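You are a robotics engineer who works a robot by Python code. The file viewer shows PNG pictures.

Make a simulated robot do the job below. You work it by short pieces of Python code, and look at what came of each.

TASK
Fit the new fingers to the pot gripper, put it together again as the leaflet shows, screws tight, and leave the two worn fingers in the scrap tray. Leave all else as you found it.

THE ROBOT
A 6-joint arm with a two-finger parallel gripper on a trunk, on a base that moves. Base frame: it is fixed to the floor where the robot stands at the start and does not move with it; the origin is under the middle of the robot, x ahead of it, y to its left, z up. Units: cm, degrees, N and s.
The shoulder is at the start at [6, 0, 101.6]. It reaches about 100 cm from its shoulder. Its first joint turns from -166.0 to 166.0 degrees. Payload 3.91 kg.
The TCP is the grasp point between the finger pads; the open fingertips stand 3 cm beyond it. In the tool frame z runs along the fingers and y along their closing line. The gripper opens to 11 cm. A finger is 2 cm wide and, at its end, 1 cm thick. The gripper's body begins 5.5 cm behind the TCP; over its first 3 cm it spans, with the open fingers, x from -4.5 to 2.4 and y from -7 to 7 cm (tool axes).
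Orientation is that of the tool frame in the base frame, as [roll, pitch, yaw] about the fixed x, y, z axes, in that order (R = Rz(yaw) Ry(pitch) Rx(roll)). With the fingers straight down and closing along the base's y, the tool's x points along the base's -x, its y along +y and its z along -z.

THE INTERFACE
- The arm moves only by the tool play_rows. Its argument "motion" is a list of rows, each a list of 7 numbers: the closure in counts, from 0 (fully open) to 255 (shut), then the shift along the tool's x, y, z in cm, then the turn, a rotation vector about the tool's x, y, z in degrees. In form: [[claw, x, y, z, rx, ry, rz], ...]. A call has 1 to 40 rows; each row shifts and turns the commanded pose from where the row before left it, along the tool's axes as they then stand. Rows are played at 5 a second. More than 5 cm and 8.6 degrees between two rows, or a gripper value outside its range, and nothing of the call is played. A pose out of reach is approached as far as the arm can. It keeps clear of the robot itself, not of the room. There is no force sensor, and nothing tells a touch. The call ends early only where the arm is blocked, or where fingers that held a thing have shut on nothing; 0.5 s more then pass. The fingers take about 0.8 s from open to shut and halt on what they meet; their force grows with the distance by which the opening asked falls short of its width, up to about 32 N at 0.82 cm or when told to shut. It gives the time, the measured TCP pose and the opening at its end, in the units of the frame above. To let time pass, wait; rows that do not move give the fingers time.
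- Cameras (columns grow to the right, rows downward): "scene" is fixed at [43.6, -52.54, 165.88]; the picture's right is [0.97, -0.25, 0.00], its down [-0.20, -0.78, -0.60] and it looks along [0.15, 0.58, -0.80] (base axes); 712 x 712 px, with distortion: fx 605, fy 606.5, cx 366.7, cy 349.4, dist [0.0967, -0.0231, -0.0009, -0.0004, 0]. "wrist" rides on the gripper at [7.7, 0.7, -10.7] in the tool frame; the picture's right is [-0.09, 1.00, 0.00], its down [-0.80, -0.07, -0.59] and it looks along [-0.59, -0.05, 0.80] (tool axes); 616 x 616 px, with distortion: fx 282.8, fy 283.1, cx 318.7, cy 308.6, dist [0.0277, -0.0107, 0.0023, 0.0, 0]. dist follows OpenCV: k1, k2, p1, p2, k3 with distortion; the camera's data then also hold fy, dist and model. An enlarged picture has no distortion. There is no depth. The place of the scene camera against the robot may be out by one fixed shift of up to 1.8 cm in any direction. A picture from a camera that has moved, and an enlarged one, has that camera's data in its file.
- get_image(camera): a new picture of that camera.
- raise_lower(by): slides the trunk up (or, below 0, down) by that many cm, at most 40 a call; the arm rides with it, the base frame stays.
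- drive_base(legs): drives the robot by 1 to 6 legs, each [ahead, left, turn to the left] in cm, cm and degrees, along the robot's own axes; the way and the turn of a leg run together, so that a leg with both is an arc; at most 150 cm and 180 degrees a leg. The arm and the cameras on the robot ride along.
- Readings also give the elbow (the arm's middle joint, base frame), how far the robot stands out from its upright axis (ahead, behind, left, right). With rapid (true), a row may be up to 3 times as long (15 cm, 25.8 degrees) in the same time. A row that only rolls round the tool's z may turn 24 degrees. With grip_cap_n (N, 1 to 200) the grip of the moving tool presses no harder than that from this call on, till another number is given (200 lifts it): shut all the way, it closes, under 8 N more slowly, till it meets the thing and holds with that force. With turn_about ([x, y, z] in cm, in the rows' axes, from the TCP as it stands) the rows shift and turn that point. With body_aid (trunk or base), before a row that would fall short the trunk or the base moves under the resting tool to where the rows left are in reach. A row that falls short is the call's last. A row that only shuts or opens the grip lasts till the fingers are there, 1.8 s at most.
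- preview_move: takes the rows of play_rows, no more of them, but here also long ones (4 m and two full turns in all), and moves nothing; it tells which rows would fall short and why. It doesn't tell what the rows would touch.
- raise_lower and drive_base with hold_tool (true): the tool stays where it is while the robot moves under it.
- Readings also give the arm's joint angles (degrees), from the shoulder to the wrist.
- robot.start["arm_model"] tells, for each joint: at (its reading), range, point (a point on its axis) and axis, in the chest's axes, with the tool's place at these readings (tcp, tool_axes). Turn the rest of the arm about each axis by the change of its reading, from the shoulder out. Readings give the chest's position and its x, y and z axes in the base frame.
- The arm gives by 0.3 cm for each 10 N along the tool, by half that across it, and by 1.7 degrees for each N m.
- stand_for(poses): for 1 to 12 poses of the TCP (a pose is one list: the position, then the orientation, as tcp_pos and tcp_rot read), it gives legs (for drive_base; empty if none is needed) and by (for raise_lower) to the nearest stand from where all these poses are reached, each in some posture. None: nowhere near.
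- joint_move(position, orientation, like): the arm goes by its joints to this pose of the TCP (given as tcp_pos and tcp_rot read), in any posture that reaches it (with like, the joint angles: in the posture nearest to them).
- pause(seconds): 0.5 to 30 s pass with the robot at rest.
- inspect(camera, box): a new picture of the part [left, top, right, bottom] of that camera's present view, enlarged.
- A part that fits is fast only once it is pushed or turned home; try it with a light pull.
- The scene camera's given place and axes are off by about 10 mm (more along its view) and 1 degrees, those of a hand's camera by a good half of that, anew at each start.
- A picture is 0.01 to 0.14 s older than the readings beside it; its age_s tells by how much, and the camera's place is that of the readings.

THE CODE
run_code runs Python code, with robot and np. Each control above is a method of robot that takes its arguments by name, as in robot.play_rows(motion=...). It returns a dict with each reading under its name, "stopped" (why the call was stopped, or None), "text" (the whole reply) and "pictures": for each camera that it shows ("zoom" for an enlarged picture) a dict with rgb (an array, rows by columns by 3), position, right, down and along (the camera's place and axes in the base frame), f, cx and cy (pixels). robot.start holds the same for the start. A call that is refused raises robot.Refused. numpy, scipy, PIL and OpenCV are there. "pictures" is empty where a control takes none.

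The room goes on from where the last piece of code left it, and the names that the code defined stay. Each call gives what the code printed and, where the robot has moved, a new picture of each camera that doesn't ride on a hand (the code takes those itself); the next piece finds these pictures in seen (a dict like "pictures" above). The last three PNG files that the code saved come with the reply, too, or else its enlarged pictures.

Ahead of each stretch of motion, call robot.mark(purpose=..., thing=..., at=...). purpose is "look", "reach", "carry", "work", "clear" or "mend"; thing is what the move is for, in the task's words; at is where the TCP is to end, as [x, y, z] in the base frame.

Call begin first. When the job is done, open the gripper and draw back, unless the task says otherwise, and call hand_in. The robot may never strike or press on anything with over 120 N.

Request:
begin()

```text
The code runs in /workdir/runs/start0.
clock: 0.0
tcp_pos: [39.77, -29.65, 106.44]
tcp_rot: [-180.0, 0.0, -179.9]
gripper_width: 10.98
joint angles: [32.9, 22.5, 0.0, 86.3, 0.0, 71.2, -33.0]
elbow: [15.82, -6.53, 143.24]
trunk travel left (down, up): [-43.1, 10.9]
robot x, y, heading: [-0.05, -0.28, -0.1]
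stands out: [48.6, 28.0, 28.0, 36.7]
chest position: [0.01, 0.04, 101.64]
chest axes: [[1.0, 0.0, -0.0006], [0.0, 1.0, 0.0008], [0.0006, -0.0008, 1.0]]
at 0 s; pictures: scene
```

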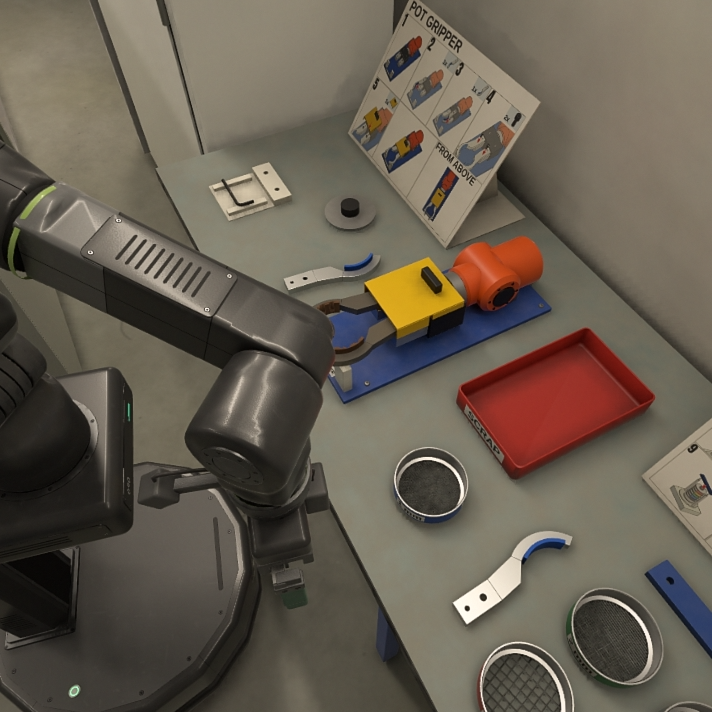

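```python
print(robot.start.keys())
print(robot.start['arm_model'])
from PIL import Image
def save(pic,name):
    Image.fromarray(pic['rgb']).save(name)
r=robot.inspect(camera='scene',box=[340,0,550,250])
print(r['text']); 
print({k:(v if k!='rgb' else v.shape) for k,v in r['pictures']['zoom'].items()})
save(r['pictures']['zoom'],'leaf.png')
r=robot.inspect(camera='scene',box=[270,210,560,420]);save(r['pictures']['zoom'],'grip.png')
r=robot.inspect(camera='scene',box=[190,140,400,320]);save(r['pictures']['zoom'],'tools.png')
```

```text
dict_keys(['stopped', 'text', 'clock', 'tcp_pos', 'tcp_rot', 'gripper_width', 'joint angles', 'elbow', 'trunk travel left (down, up)', 'robot x, y, heading', 'stands out', 'chest position', 'chest axes', 'pictures', 'arm_model'])
{'at': [32.93, 22.52, 0.0, 86.26, 0.01, 71.21, -32.96], 'range': [[-164.0, 164.0], [-84.0, 118.0], [0.0, 0.0], [2.0, 152.0], [-164.0, 164.0], [-115.0, 115.0], [-172.0, 172.0]], 'point': [[5.95, 0.07, -17.98], [5.94, 0.08, 0.02], [10.08, -2.59, 11.94], [15.86, -6.33, 41.66], [23.67, -11.39, 33.23], [39.59, -29.46, 25.37], [39.59, -29.46, 18.37]], 'axis': [[0.0006, -0.0008, -1.0], [0.5437, 0.8393, -0.0004], [0.0, 0.0, 0.0], [0.5437, 0.8393, -0.0004], [0.7948, -0.515, -0.3211], [0.5437, 0.8393, -0.0003], [0.0007, -0.0008, -1.0]], 'slides': [False, False, False, False, False, False, False], 'tcp': [39.6, -29.47, 4.87], 'tool_axes': [[-1.0, -0.0005, -0.0007], [-0.0004, 1.0, -0.0008], [0.0007, -0.0008, -1.0]]}
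2.96 times; it has an f, cx and cy of its own
{'position': array([ 43.6 , -52.54, 165.88]), 'right': array([ 0.9691, -0.2466,  0.    ]), 'down': array([-0.1975, -0.7763, -0.5986]), 'along': array([ 0.1476,  0.5801, -0.8011]), 'f': 1791.6, 'cx': 126.7, 'cy': 1002.2, 'age_s': 0.051, 'rgb': (712, 712, 3)}
at 0 s; pictures: leaf.png, grip.png, tools.png
```

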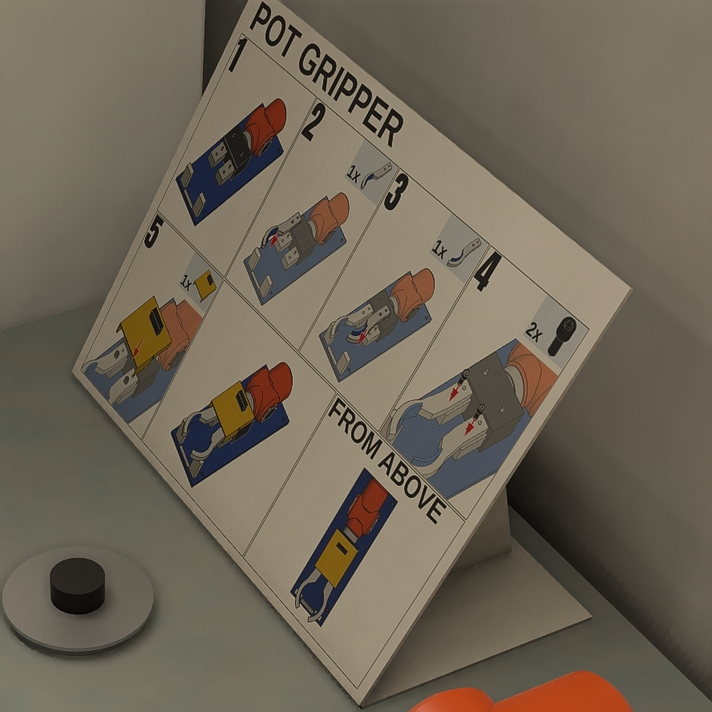

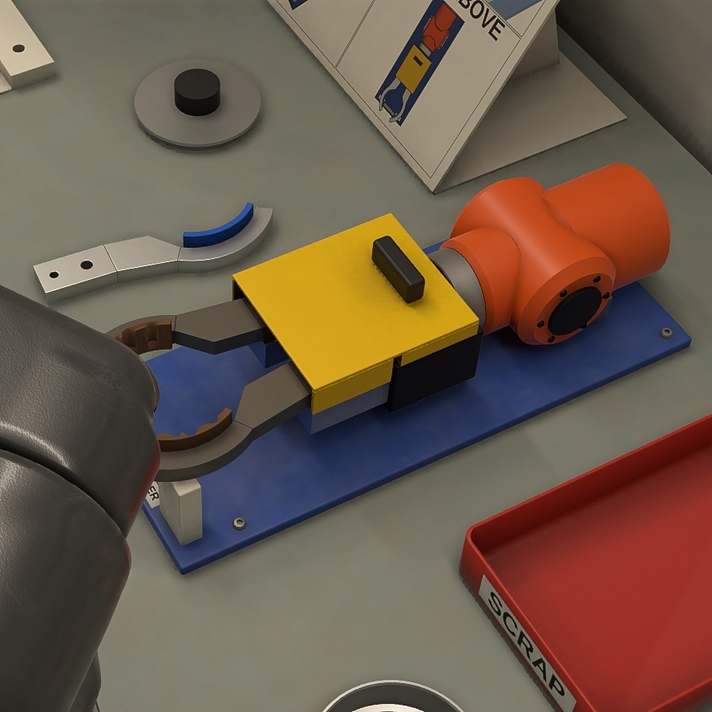

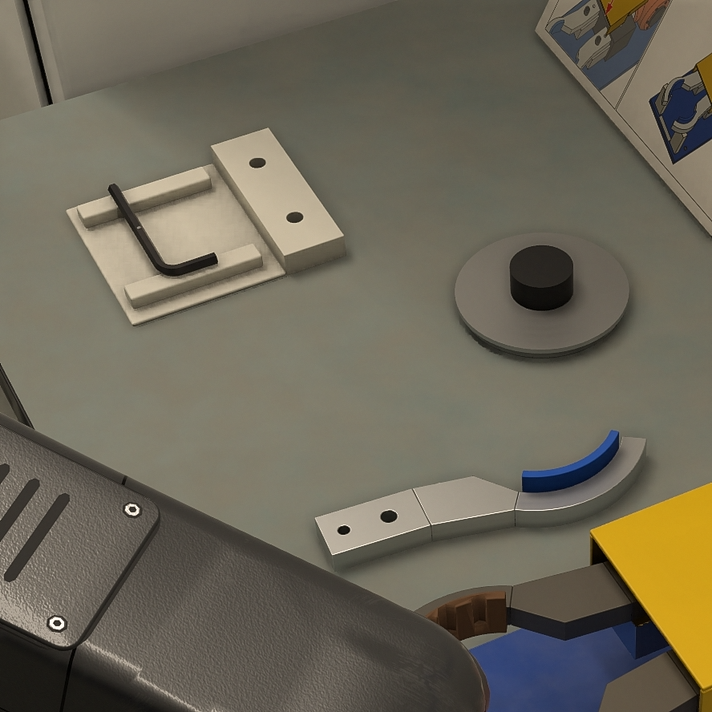

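```python
def zoom(cam,box,name):
    r=robot.inspect(camera=cam,box=box);save(r['pictures']['zoom'],name);return r['pictures']['zoom']
z=zoom('scene',[360,15,480,135],'a.png')
z=zoom('scene',[420,70,540,190],'b.png')
z=zoom('scene',[345,80,465,200],'c.png')
```

```text
at 0 s; pictures: a.png, b.png, c.png
```

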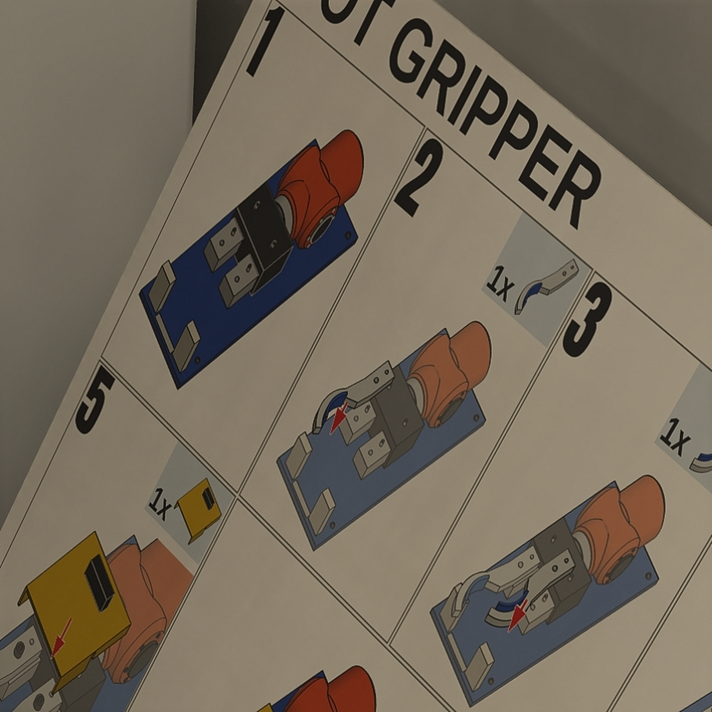

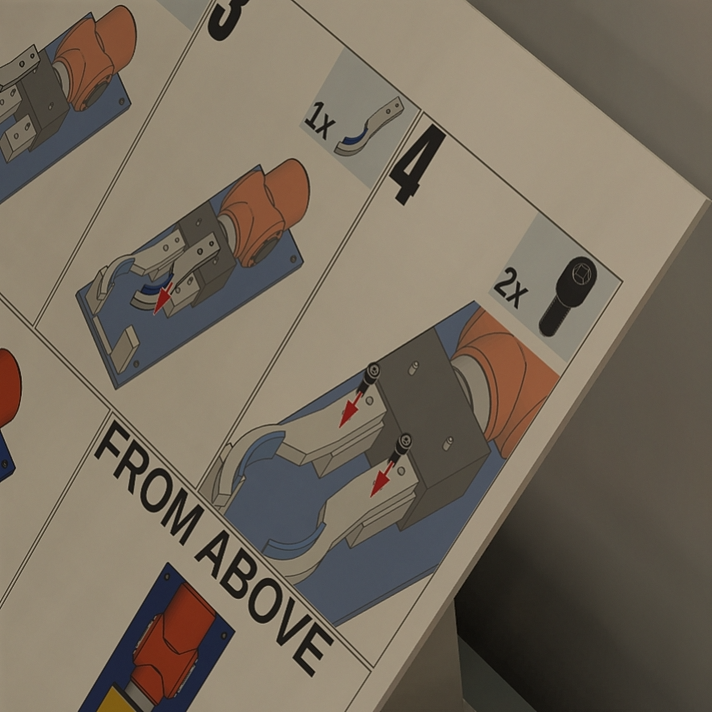

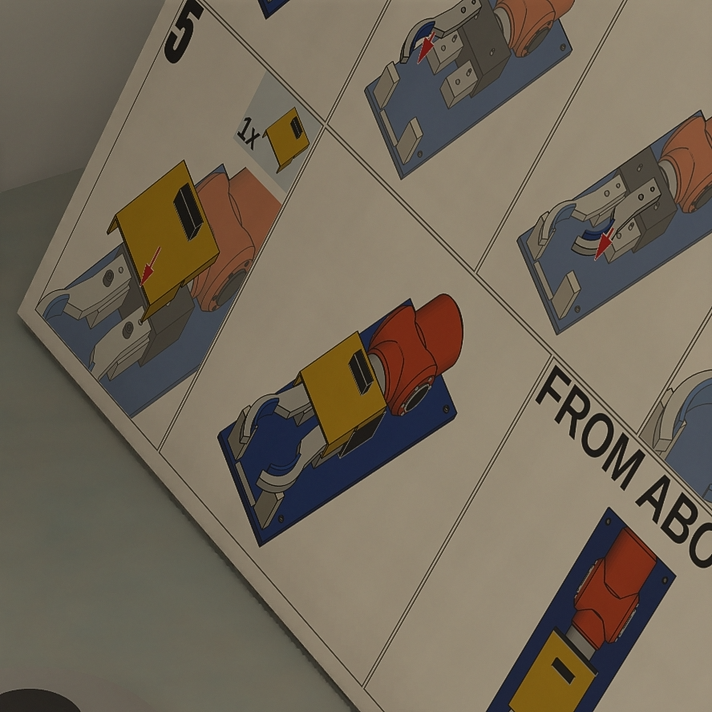

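```python
z=zoom('scene',[390,120,510,240],'a.png')
z=zoom('scene',[430,490,600,660],'b.png')
r=robot.get_image(camera='wrist');save(r['pictures']['wrist'],'c.png')
print({k:(v if k!='rgb' else v.shape) for k,v in r['pictures']['wrist'].items()})
print({k:(v if k!='rgb' else v.shape) for k,v in robot.start['pictures']['scene'].items()})
```

```text
{'position': array([ 32.1 , -28.95, 117.07]), 'right': array([0.0869, 0.9963, 0.0015]), 'down': array([ 0.8011, -0.0708,  0.5944]), 'along': array([ 0.5922, -0.0505, -0.8042]), 'f': 282.8, 'cx': 318.7, 'cy': 308.6, 'fy': 283.1, 'dist': array([ 0.0277, -0.0107,  0.0023,  0.    ,  0.    ]), 'model': 'radial', 'age_s': 0.037, 'rgb': (616, 616, 3)}
{'position': array([ 43.6 , -52.54, 165.88]), 'right': array([ 0.9691, -0.2466,  0.    ]), 'down': array([-0.1975, -0.7763, -0.5986]), 'along': array([ 0.1476,  0.5801, -0.8011]), 'f': 605.0, 'cx': 366.7, 'cy': 349.4, 'fy': 606.5, 'dist': array([ 0.0967, -0.0231, -0.0009, -0.0004,  0.    ]), 'model': 'radial', 'age_s': 0.051, 'rgb': (712, 712, 3)}
at 0 s; pictures: a.png, b.png, c.png
```

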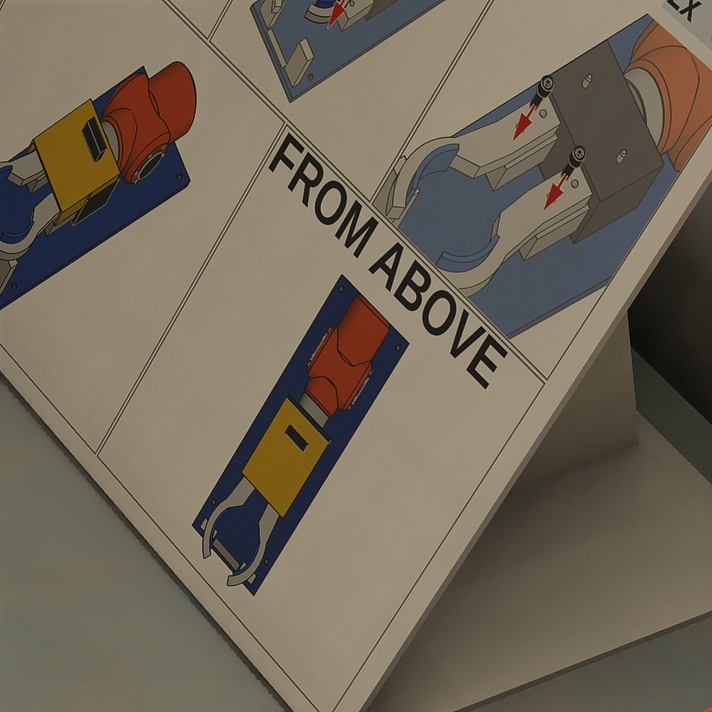

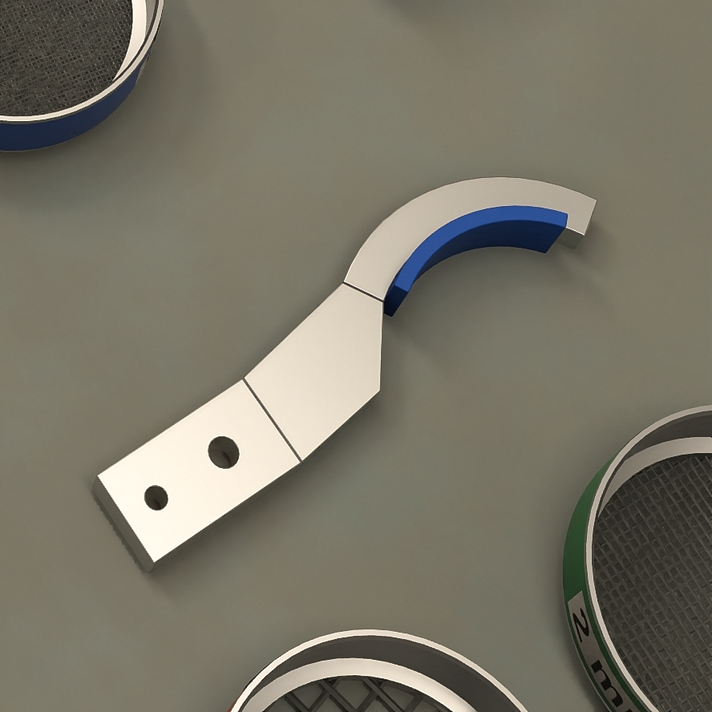

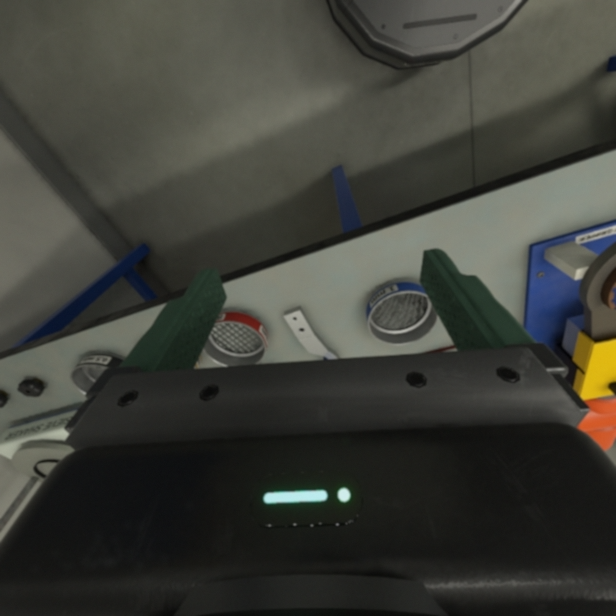

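```python
import cv2, pickle
from scipy.spatial.transform import Rotation as Rot
np.set_printoptions(precision=3,suppress=True,linewidth=160)
def K_of(p): return np.array([[p['f'],0,p['cx']],[0,p.get('fy',p['f']),p['cy']],[0,0,1.]])
def Rc(p): return np.stack([p['right'],p['down'],p['along']],1)
def nrm(p,uv):
    uv=np.array(uv,float).reshape(-1,1,2)
    d=p.get('dist',None)
    x=cv2.undistortPoints(uv,K_of(p),None if d is None else np.array(d)).reshape(-1,2)
    return np.c_[x,np.ones(len(x))]
def ray(p,uv):
    d=Rc(p)@nrm(p,uv)[0]; return np.array(p['position']),d/np.linalg.norm(d)
def onz(p,uv,z):
    o,d=ray(p,uv); return o+d*(z-o[2])/d[2]
def tri(obs):
    A=np.zeros((3,3));b=np.zeros(3);rs=[ray(p,uv) for p,uv in obs]
    for o,d in rs:
        M=np.eye(3)-np.outer(d,d);A+=M;b+=M@o
    X=np.linalg.solve(A,b)
    return X,[round(float(np.linalg.norm(np.cross(X-o,d))),3) for o,d in rs]
def proj(p,X):
    X=np.array(X,float).reshape(-1,3)
    c=(X-p['position'])@Rc(p)
    d=p.get('dist',None)
    uv,_=cv2.projectPoints(c,np.zeros(3),np.zeros(3),K_of(p),np.zeros(5) if d is None else np.array(d))
    return uv.reshape(-1,2)
S0=robot.start['pictures']['scene']; W0=r['pictures']['wrist']
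zf=zoom('scene',[430,490,600,660],'x.png')
zk=zoom('scene',[195,140,305,250],'a.png')
zw=zoom('wrist',[265,285,368,388],'b.png')
zw2=zoom('wrist',[496,215,616,335],'c.png')
```

```text
at 0 s; pictures: a.png, b.png, c.png
```

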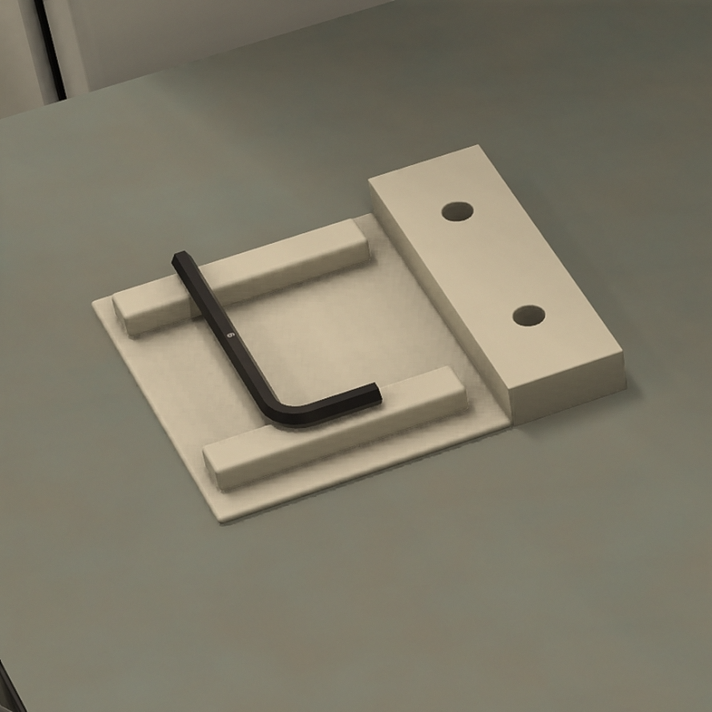

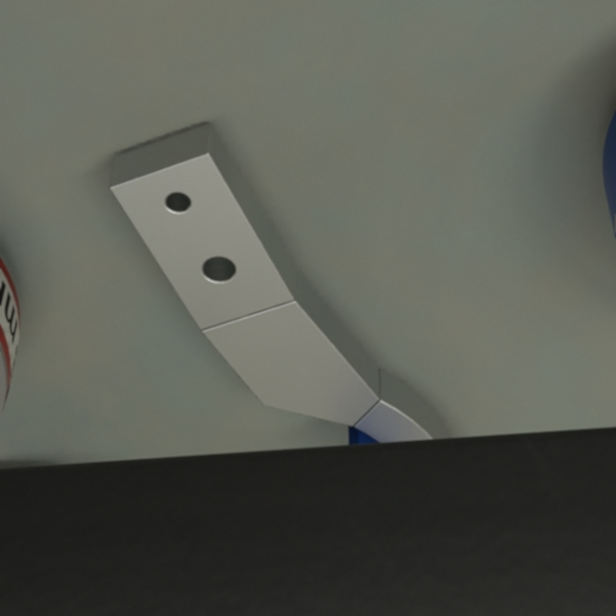

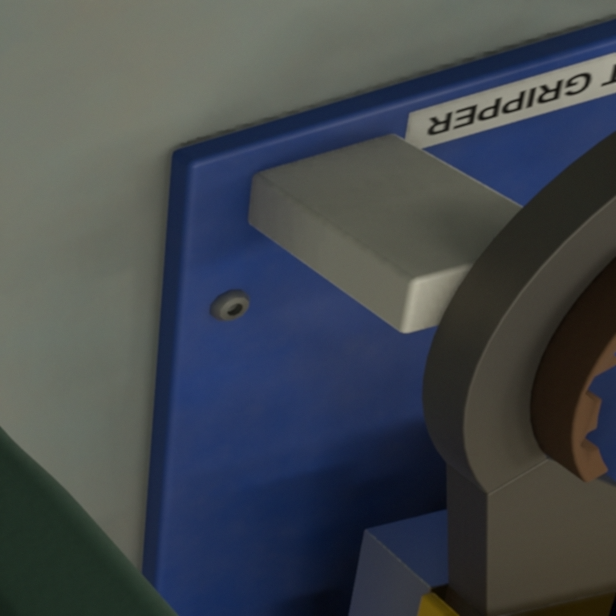

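```python
zg=zoom('scene',[270,210,560,420],'x.png')
zt=zoom('scene',[190,140,400,320],'x.png')
print('small hole',tri([(zf,(156,497)),(zw,(178,202))]))
print('big hole',tri([(zf,(223,452)),(zw,(219,269))]))
print('c1',tri([(zf,(244,378)),(zw,(296,301))]))
print('c2',tri([(zf,(302,461)),(zw,(202,331))]))
print('c3',tri([(zf,(98,477)),(zw,(209,153))]))
print('c4',tri([(zf,(155,562)),(zw,(111,187))]))
print('bolt',tri([(zg,(239,522)),(zw2,(233,308))]))
import os; os.remove('x.png')
```

```text
small hole (array([ 61.674, -35.256,  79.621]), [0.339, 0.339])
big hole (array([ 64.283, -34.444,  79.544]), [0.298, 0.298])
c1 (array([ 65.854, -32.36 ,  79.363]), [0.264, 0.264])
c2 (array([ 66.676, -35.29 ,  79.512]), [0.258, 0.258])
c3 (array([ 60.115, -34.189,  79.496]), [0.328, 0.328])
c4 (array([ 60.974, -37.068,  79.623]), [0.333, 0.333])
bolt (array([58.291,  5.006, 76.55 ]), [0.008, 0.008])
at 0 s; pictures: 015_zoom.png, 016_zoom.png
```

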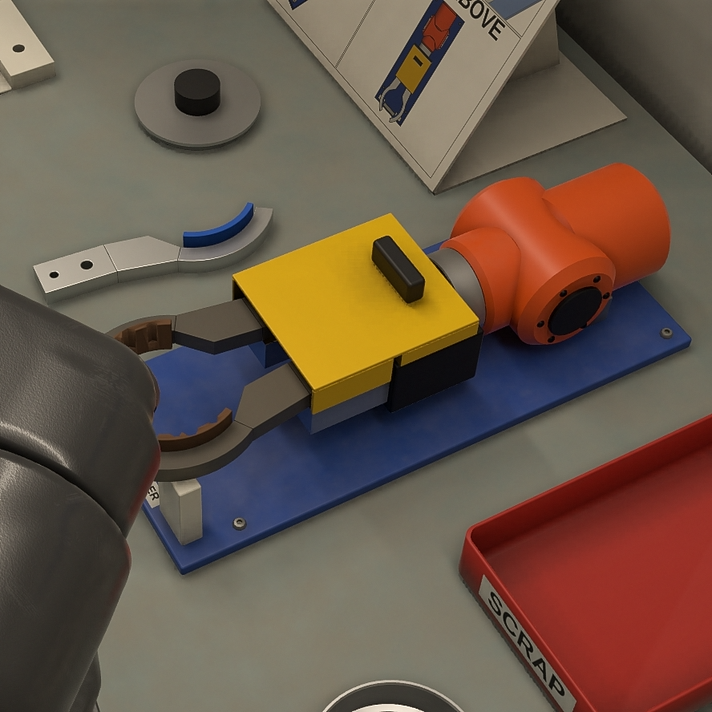

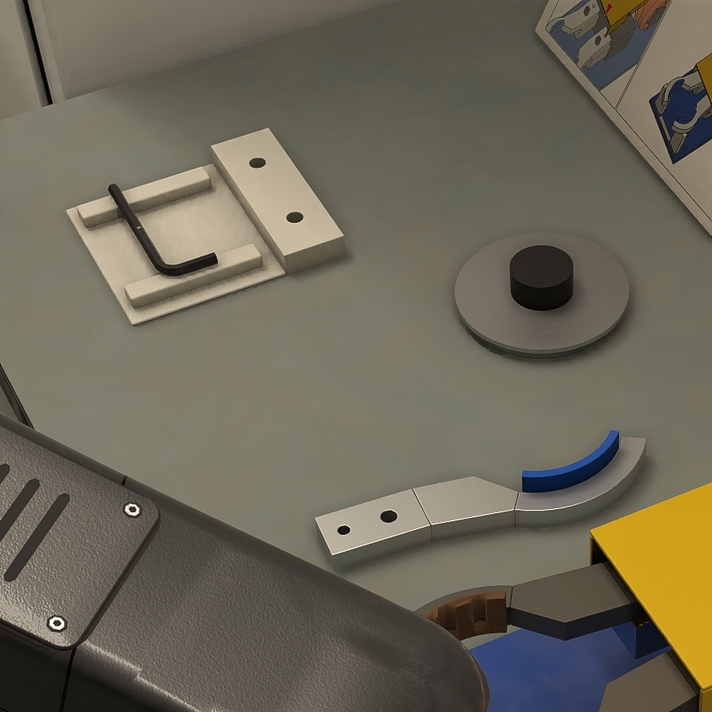

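```python
zT=76
for n,p,uv,h in [('plate FR',zg,(183,570),1),('plate BR',zg,(690,339),1),
 ('cover FL',zg,(233,274),9),('cover FR',zg,(313,390),9),('cover BR',zg,(478,321),9),('cover BL',zg,(391,213),9),
 ('handle L',zg,(381,240),11),('handle R',zg,(416,286),11),
 ('key long end',zk,(180,256),1.5),('key bend',zk,(280,420),1.5),('key short end',zk,(378,393),1.5),
 ('hole1',zk,(457,211),2),('hole2',zk,(528,315),2),
 ('lid',zt,(541,262),3),('fA small',zt,(343,530),1.2),('fA big',zt,(388,516),1.2),('fA tip',zt,(645,438),1.2),
 ('fB small',zf,(156,497),1.2),('fB big',zf,(223,452),1.2),('fB tip',zf,(596,201),1.2),
 ('tray1',S0,(460,385),3),('tray2',S0,(586,328),3),('tray3',S0,(655,397),3),('tray4',S0,(516,470),3),
 ('sieve',S0,(430,481),3),('leaf bl',S0,(349,133),0),('leaf br',S0,(446,248),0),('leaf tr',S0,(540,103),25),('leaf tr',S0,(540,103),28),
 ('table corner',S0,(157,168),0),('table edge',S0,(430,700),0),('table edge',S0,(330,505),0),('table back',S0,(712,372),0)]:
    print(n,onz(p,uv,zT+h))
Image.fromarray(S0['rgb']).resize((1424,1424),Image.LANCZOS).save('a.png')
```

```text
plate FR [53.446  1.802 77.   ]
plate BR [96.582 12.647 77.   ]
cover FL [61.872 20.887 85.   ]
cover FR [64.567  8.924 85.   ]
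cover BR [77.787 12.101 85.   ]
cover BL [75.073 24.049 85.   ]
handle L [72.736 19.683 87.   ]
handle R [73.781 14.724 87.   ]
key long end [40.017 66.097 77.5  ]
key bend [42.338 56.481 77.5  ]
key short end [45.751 57.052 77.5  ]
hole1 [49.814 65.524 78.   ]
hole2 [51.328 59.244 78.   ]
lid [65.814 49.657 79.   ]
fA small [49.585 31.459 77.2  ]
fA big [52.341 31.911 77.2  ]
fA tip [68.642 34.434 77.2  ]
fB small [ 62.386 -34.473  77.2  ]
fB big [ 65.016 -33.683  77.2  ]
fB tip [ 80.691 -28.958  77.2  ]
tray1 [73.226 -0.934 79.   ]
tray2 [99.455  5.217 79.   ]
tray3 [103.606 -11.012  79.   ]
tray4 [ 76.282 -17.881  79.   ]
sieve [ 62.824 -16.422  79.   ]
leaf bl [72.417 78.538 76.   ]
leaf br [82.927 34.214 76.   ]
leaf tr [100.932  41.837 101.   ]
leaf tr [ 98.281  37.473 104.   ]
table corner [25.794 75.559 76.   ]
table edge [ 54.283 -43.201  76.   ]
table edge [ 47.259 -15.132  76.   ]
table back [117.748  -7.25   76.   ]
at 0 s; pictures: a.png
```

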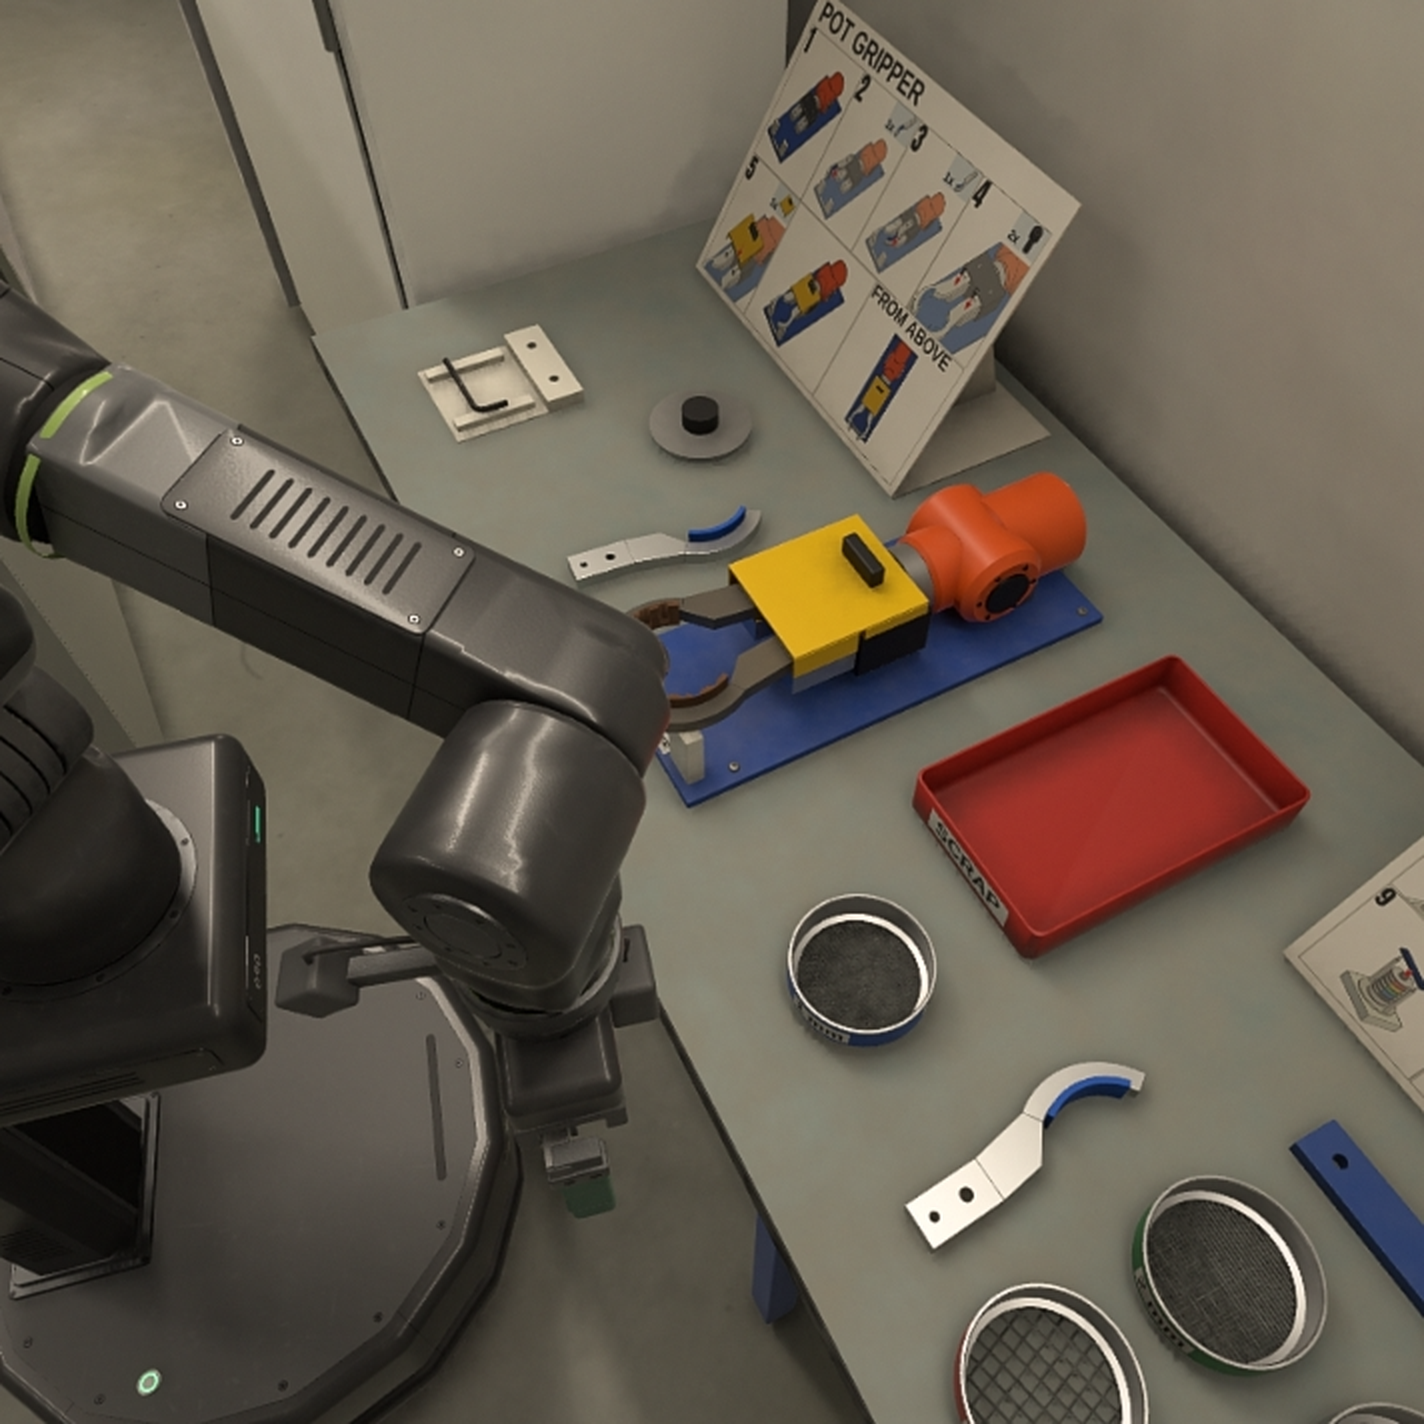

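```python
import time
from scipy.optimize import least_squares
from scipy.spatial.transform import Slerp
AM=robot.start['arm_model']
def Rz(a): return Rot.from_euler('z',a,degrees=True).as_matrix()
def Rax(ax,a): 
    ax=np.array(ax,float); return Rot.from_rotvec(ax/np.linalg.norm(ax)*np.radians(a)).as_matrix()
RD=np.diag([-1.,1,-1])
def down(psi): return Rz(psi)@RD
def rpy(R): return Rot.from_matrix(R).as_euler('xyz',degrees=True)
def Rof(e): return Rot.from_euler('xyz',e,degrees=True).as_matrix()
def fk(q,chest):
    R=np.eye(3);t=np.zeros(3);pts=[]
    for i in range(7):
        ax=np.array(AM['axis'][i]);pt=np.array(AM['point'][i])
        pts.append(R@pt+t+chest)
        if np.linalg.norm(ax)<.5: continue
        Ri=Rax(ax,q[i]-AM['at'][i]); t=R@(pt-Ri@pt)+t; R=R@Ri
    return R@np.array(AM['tcp'])+t+chest, R@np.array(AM['tool_axes']).T, np.array(pts)
def ik(p,R,q0,chest):
    idx=[0,1,3,4,5,6]
    def f(x):
        q=np.zeros(7);q[idx]=x;pp,RR,_=fk(q,chest)
        return np.r_[pp-p,Rot.from_matrix(RR@R.T).as_rotvec()*30]
    s=least_squares(f,np.array(q0)[idx]);q=np.zeros(7);q[idx]=s.x
    return q,np.linalg.norm(s.fun)
q0=np.array(AM['at'])
A=13.5;U=Rz(A)[:,0];V=Rz(A)[:,1];Z=np.array([0,0,1.])
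for ch in [np.array([0,0,101.6]),np.array([8,10,101.6])]:
    print(ch)
    for n,p,R in [('handle',[73,17,89],down(103.5)),('hole1',[50,65.5,82],down(13.5)),('fB',[68,-33,80],down(17)),('tray',[88,-7,81],down(13.5)),('screw',[65,12,87],down(13.5)),
              ('key',[40,61,80],Rax(V,-30)@down(13.5))]:
        print(n,ik(np.array(p,float),R,q0,ch))
t=time.time();z=robot.inspect(camera='wrist',box=[0,0,206,206]);print(time.time()-t,z['text'],z.keys())
print({k:(v if k!='rgb' else v.shape) for k,v in z['pictures']['zoom'].items()})
fz1=zoom('wrist',[140,240,243,343],'a.png');fz2=zoom('wrist',[400,230,503,333],'b.png')
```

```text
[  0.    0.  101.6]
handle (array([-19.555,  63.337,   0.   ,  44.699,   0.064,  71.976, -83.966]), np.float64(3.0689762955555266e-14))
hole1 (array([-60.776,  87.557,   0.   ,   3.902,   0.06 ,  88.512,  47.272]), np.float64(1.4372697389936461e-10))
fB (array([ 22.747,  71.781,   0.   ,  42.518,   0.038,  65.746, -39.763]), np.float64(7.646257410796411e-09))
tray (array([  0.281,  96.764,   0.   , -14.529,  -0.029,  95.598, -13.786]), np.float64(2.043883195991295))
screw (array([-17.607,  54.302,   0.   ,  67.633,   0.07 ,  58.079,   4.069]), np.float64(2.1880657696031938e-12))
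key (array([ -62.732,   65.364,    0.   ,   56.444,  146.178,  -42.745, -108.652]), np.float64(5.3988646264356904e-14))
[  8.   10.  101.6]
handle (array([-12.96 ,  51.804,   0.   ,  68.853,   0.067,  59.361, -90.575]), np.float64(4.4364684350554485e-14))
hole1 (array([-62.601,  64.837,   0.   ,  54.301,   0.066,  60.832,  49.068]), np.float64(1.6184921146859205e-13))
fB (array([ 33.146,  70.224,   0.   ,  46.079,   0.028,  63.745, -50.159]), np.float64(4.952011744462611e-10))
tray (array([  8.073,  80.316,   0.   ,  21.614,   0.048,  78.106, -21.584]), np.float64(2.721350772169316e-09))
screw (array([-9.465, 45.644,  0.   , 86.282,  0.075, 48.096, -4.085]), np.float64(2.0715881907832287e-09))
key (array([-66.531,  55.321,   0.   ,  80.123, 134.606, -34.051, -90.944]), np.float64(2.0723709167995566e-09))
0.47614479064941406 2.95 times; it has an f, cx and cy of its own dict_keys(['stopped', 'text', '2.95 times; it has an f, cx and cy of its own', 'pictures'])
{'position': array([ 32.1 , -28.95, 117.07]), 'right': array([0.087, 0.996, 0.002]), 'down': array([ 0.801, -0.071,  0.594]), 'along': array([ 0.592, -0.051, -0.804]), 'f': 833.8, 'cx': 942.9, 'cy': 915.6, 'age_s': 0.037, 'rgb': (616, 616, 3)}
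at 0 s; pictures: a.png, b.png
```

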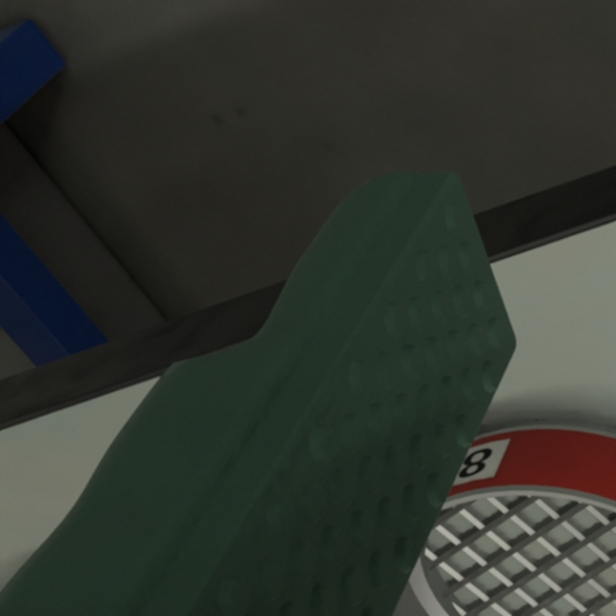

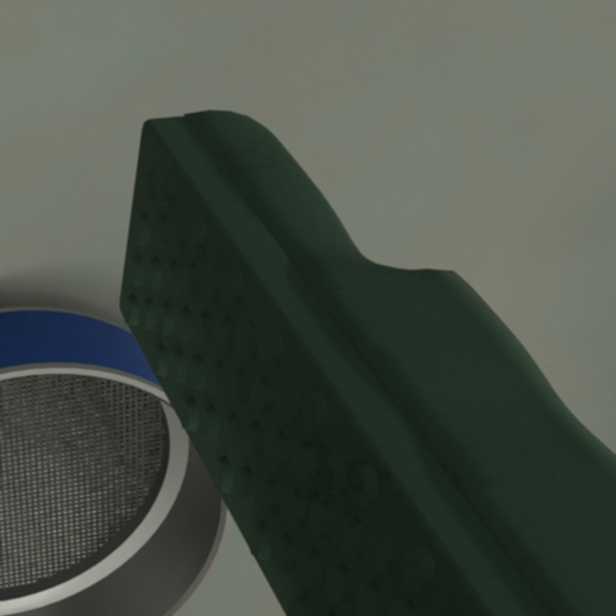

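```python
p0=np.array(robot.start['tcp_pos']);R0=Rof(robot.start['tcp_rot'])
for s,zz in((-1,fz1),(1,fz2)):
    print(proj(zz,[p0+R0@np.array([x,s*5.49,3]) for x in(1,-1)]))
print(R0.T@(W0['position']-p0), R0.T@Rc(W0))
robot.mark(purpose='reach',thing='cover of the pot gripper',at=[47.8,-19.6,106.4])
r=robot.drive_base(legs=[[8,10,0]]);print(r['text']);print(r['pictures'].keys())
```

```text
[[440.958 153.062]
 [504.374 337.264]]
[[133.462 111.085]
 [106.364 309.461]]
[  7.669   0.713 -10.63 ] [[-0.089 -0.801 -0.592]
 [ 0.996 -0.072 -0.052]
 [-0.002 -0.594  0.804]]
clock: 1.6
tcp_pos: [47.65, -19.46, 106.42]
tcp_rot: [179.9, -0.1, -179.9]
gripper_width: 10.98
joint angles: [33.0, 22.5, 0.0, 86.2, 0.0, 71.3, -33.0]
elbow: [23.93, 3.5, 142.96]
trunk travel left (down, up): [-43.1, 10.9]
robot x, y, heading: [7.59, 9.84, 0.0]
stands out: [48.6, 28.0, 28.0, 36.7]
chest position: [8.0, 10.01, 101.59]
chest axes: [[1.0, 0.0001, -0.0007], [-0.0001, 1.0, 0.0007], [0.0007, -0.0007, 1.0]]
dict_keys([])
at 2 s; pictures: scene
```

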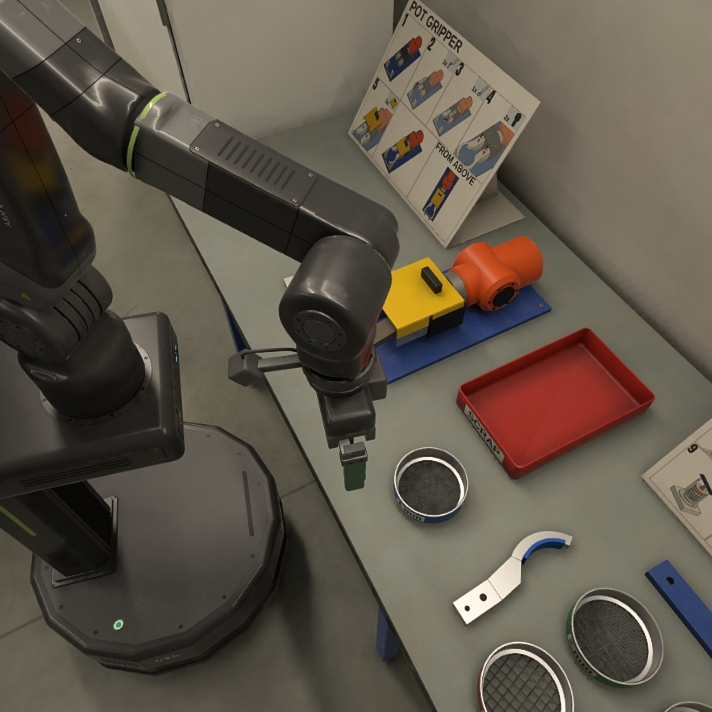

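```python
class St: pass
st=St(); st.r=r; st.P=np.array([47.68,-19.54,106.44]); st.R=down(0.05); st.g=0
LOG=[];VIEWS={}
def meas(r=None):
    r=r or st.r; return np.array(r['tcp_pos']),Rof(r['tcp_rot'])
def cnt(w): return float(np.clip(255*(1-w/11.0),0,255))
def play(poses,verbose=True,dry=False,**kw):
    """poses: list of (P,R,g) absolute commanded poses, one per row"""
    out=None
    for i in range(0,len(poses),40):
        P,R=st.P.copy(),st.R.copy();rows=[]
        for p,Rn,g in poses[i:i+40]:
            d=R.T@(np.array(p)-P);rv=Rot.from_matrix(R.T@Rn).as_rotvec(degrees=True)
            rows.append([int(round(g))]+[float(round(x,5)) for x in np.r_[d,rv]]);P,R=np.array(p,float),Rn
        if dry: 
            print(robot.preview_move(motion=rows)['text']);return
        out=robot.play_rows(motion=rows,**kw)
        st.P,st.R,st.g,st.r=P,R,g,out
        mp,mR=meas();er=Rot.from_matrix(mR@R.T).as_rotvec(degrees=True)
        LOG.append(dict(P=P,R=R,g=g,mp=mp,mR=mR,q=out['joint angles'],chest=out['chest position'],w=out['gripper_width'],stopped=out['stopped']))
        if verbose: print('t',out['clock'],'cmd',P,'err',mp-P,'rot',er,'w',out['gripper_width'],'q',out['joint angles'],'chest',out['chest position'][2],'STOP' if out['stopped'] else '',out['stopped'] or '')
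        if out['stopped']: print(out['text']);break
    return out
def path(wps,v=4.0,w=8.0,ease=True,blend=0):
    """wps: list of (P,R,g); None keeps. returns rows at most v cm and w deg apart, eased at both ends"""
    Ps=[st.P];Rs=[st.R];gs=[st.g]
    for p,R,g in wps:
        Ps.append(Ps[-1] if p is None else np.array(p,float));Rs.append(Rs[-1] if R is None else R);gs.append(gs[-1] if g is None else g)
    Ps=np.array(Ps);T=[0]
    for i in range(1,len(Ps)):
        T.append(T[-1]+max(np.linalg.norm(Ps[i]-Ps[i-1])/v,np.degrees(Rot.from_matrix(Rs[i]@Rs[i-1].T).magnitude())/w,1e-3))
    tot=T[-1];n=1
    while True:
        sp=np.ones(n)
        if ease:
            k=np.arange(n);sp=np.minimum(1,np.minimum((k+1)/2.5,(n-k)/3.0))
        if sp.sum()>=tot: break
        n+=1
    ts=np.clip(np.cumsum(sp)/sp.sum()*tot,0,tot)
    sl=Slerp(T,Rot.from_matrix(np.array(Rs)))
    pos=lambda t:np.array([np.interp(t,T,Ps[:,j]) for j in range(3)])
    out=[]
    for t in ts:
        b=min(blend,t,tot-t)
        p=np.mean([pos(t+x) for x in np.linspace(-b,b,9)],0)
        out.append((p,sl(t).as_matrix(),np.interp(t,T,gs)))
    return out
def go(*wps,v=4.0,w=8.0,blend=0.8,**kw): return play(path(wps,v,w,blend=blend),**kw)
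def grip(g,**kw): return play([(st.P,st.R,g)],**kw)
def mosaic(name,rows=(0,1),F=850):
    w=robot.get_image(camera='wrist')['pictures']['wrist']
    N=1848;cx,cy=w['cx']*3,w['cy']*3;H=1260
    img=np.zeros((H,N,3),np.uint8)
    for y in (0,190):
        for x in (0,135,270,406):
            z=robot.inspect(camera='wrist',box=[x,y,x+210,y+210])['pictures']['zoom']
            s=F/z['f'];M=np.array([[s,0,cx-s*z['cx']],[0,s,cy-s*z['cy']]])
            t=cv2.warpAffine(z['rgb'],M,(N,H),flags=cv2.INTER_CUBIC);m=cv2.warpAffine(np.ones((616,616),np.uint8)*255,M,(N,H))
            m=cv2.erode(m,np.ones((7,7),np.uint8))==255;img[m]=t[m]
    p={k:w[k] for k in('position','right','down','along')};p.update(f=F,cx=cx,cy=cy,rgb=img,P=st.P.copy(),R=st.R.copy(),m=meas(),raw=w,reading={k:v for k,v in st.r.items() if k!='pictures'})
    VIEWS[name]=p;save(p,name+'.png');return p
m1=mosaic('m1')
robot.mark(purpose='reach',thing='cover of the pot gripper',at=[73,17,90])
go(([59,4,103],down(45),cnt(9)))
m2=mosaic('m2')
```

```text
t 4.3 cmd [ 59.   4. 103.] err [-0.08  0.04 -0.05] rot [ 0.071  0.212 -0.   ] w 8.97 q [-0.6, 25.4, 0.0, 88.4, 0.0, 66.3, -44.4] chest 101.61
at 4 s; pictures: scene, m1.png, m2.png
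```

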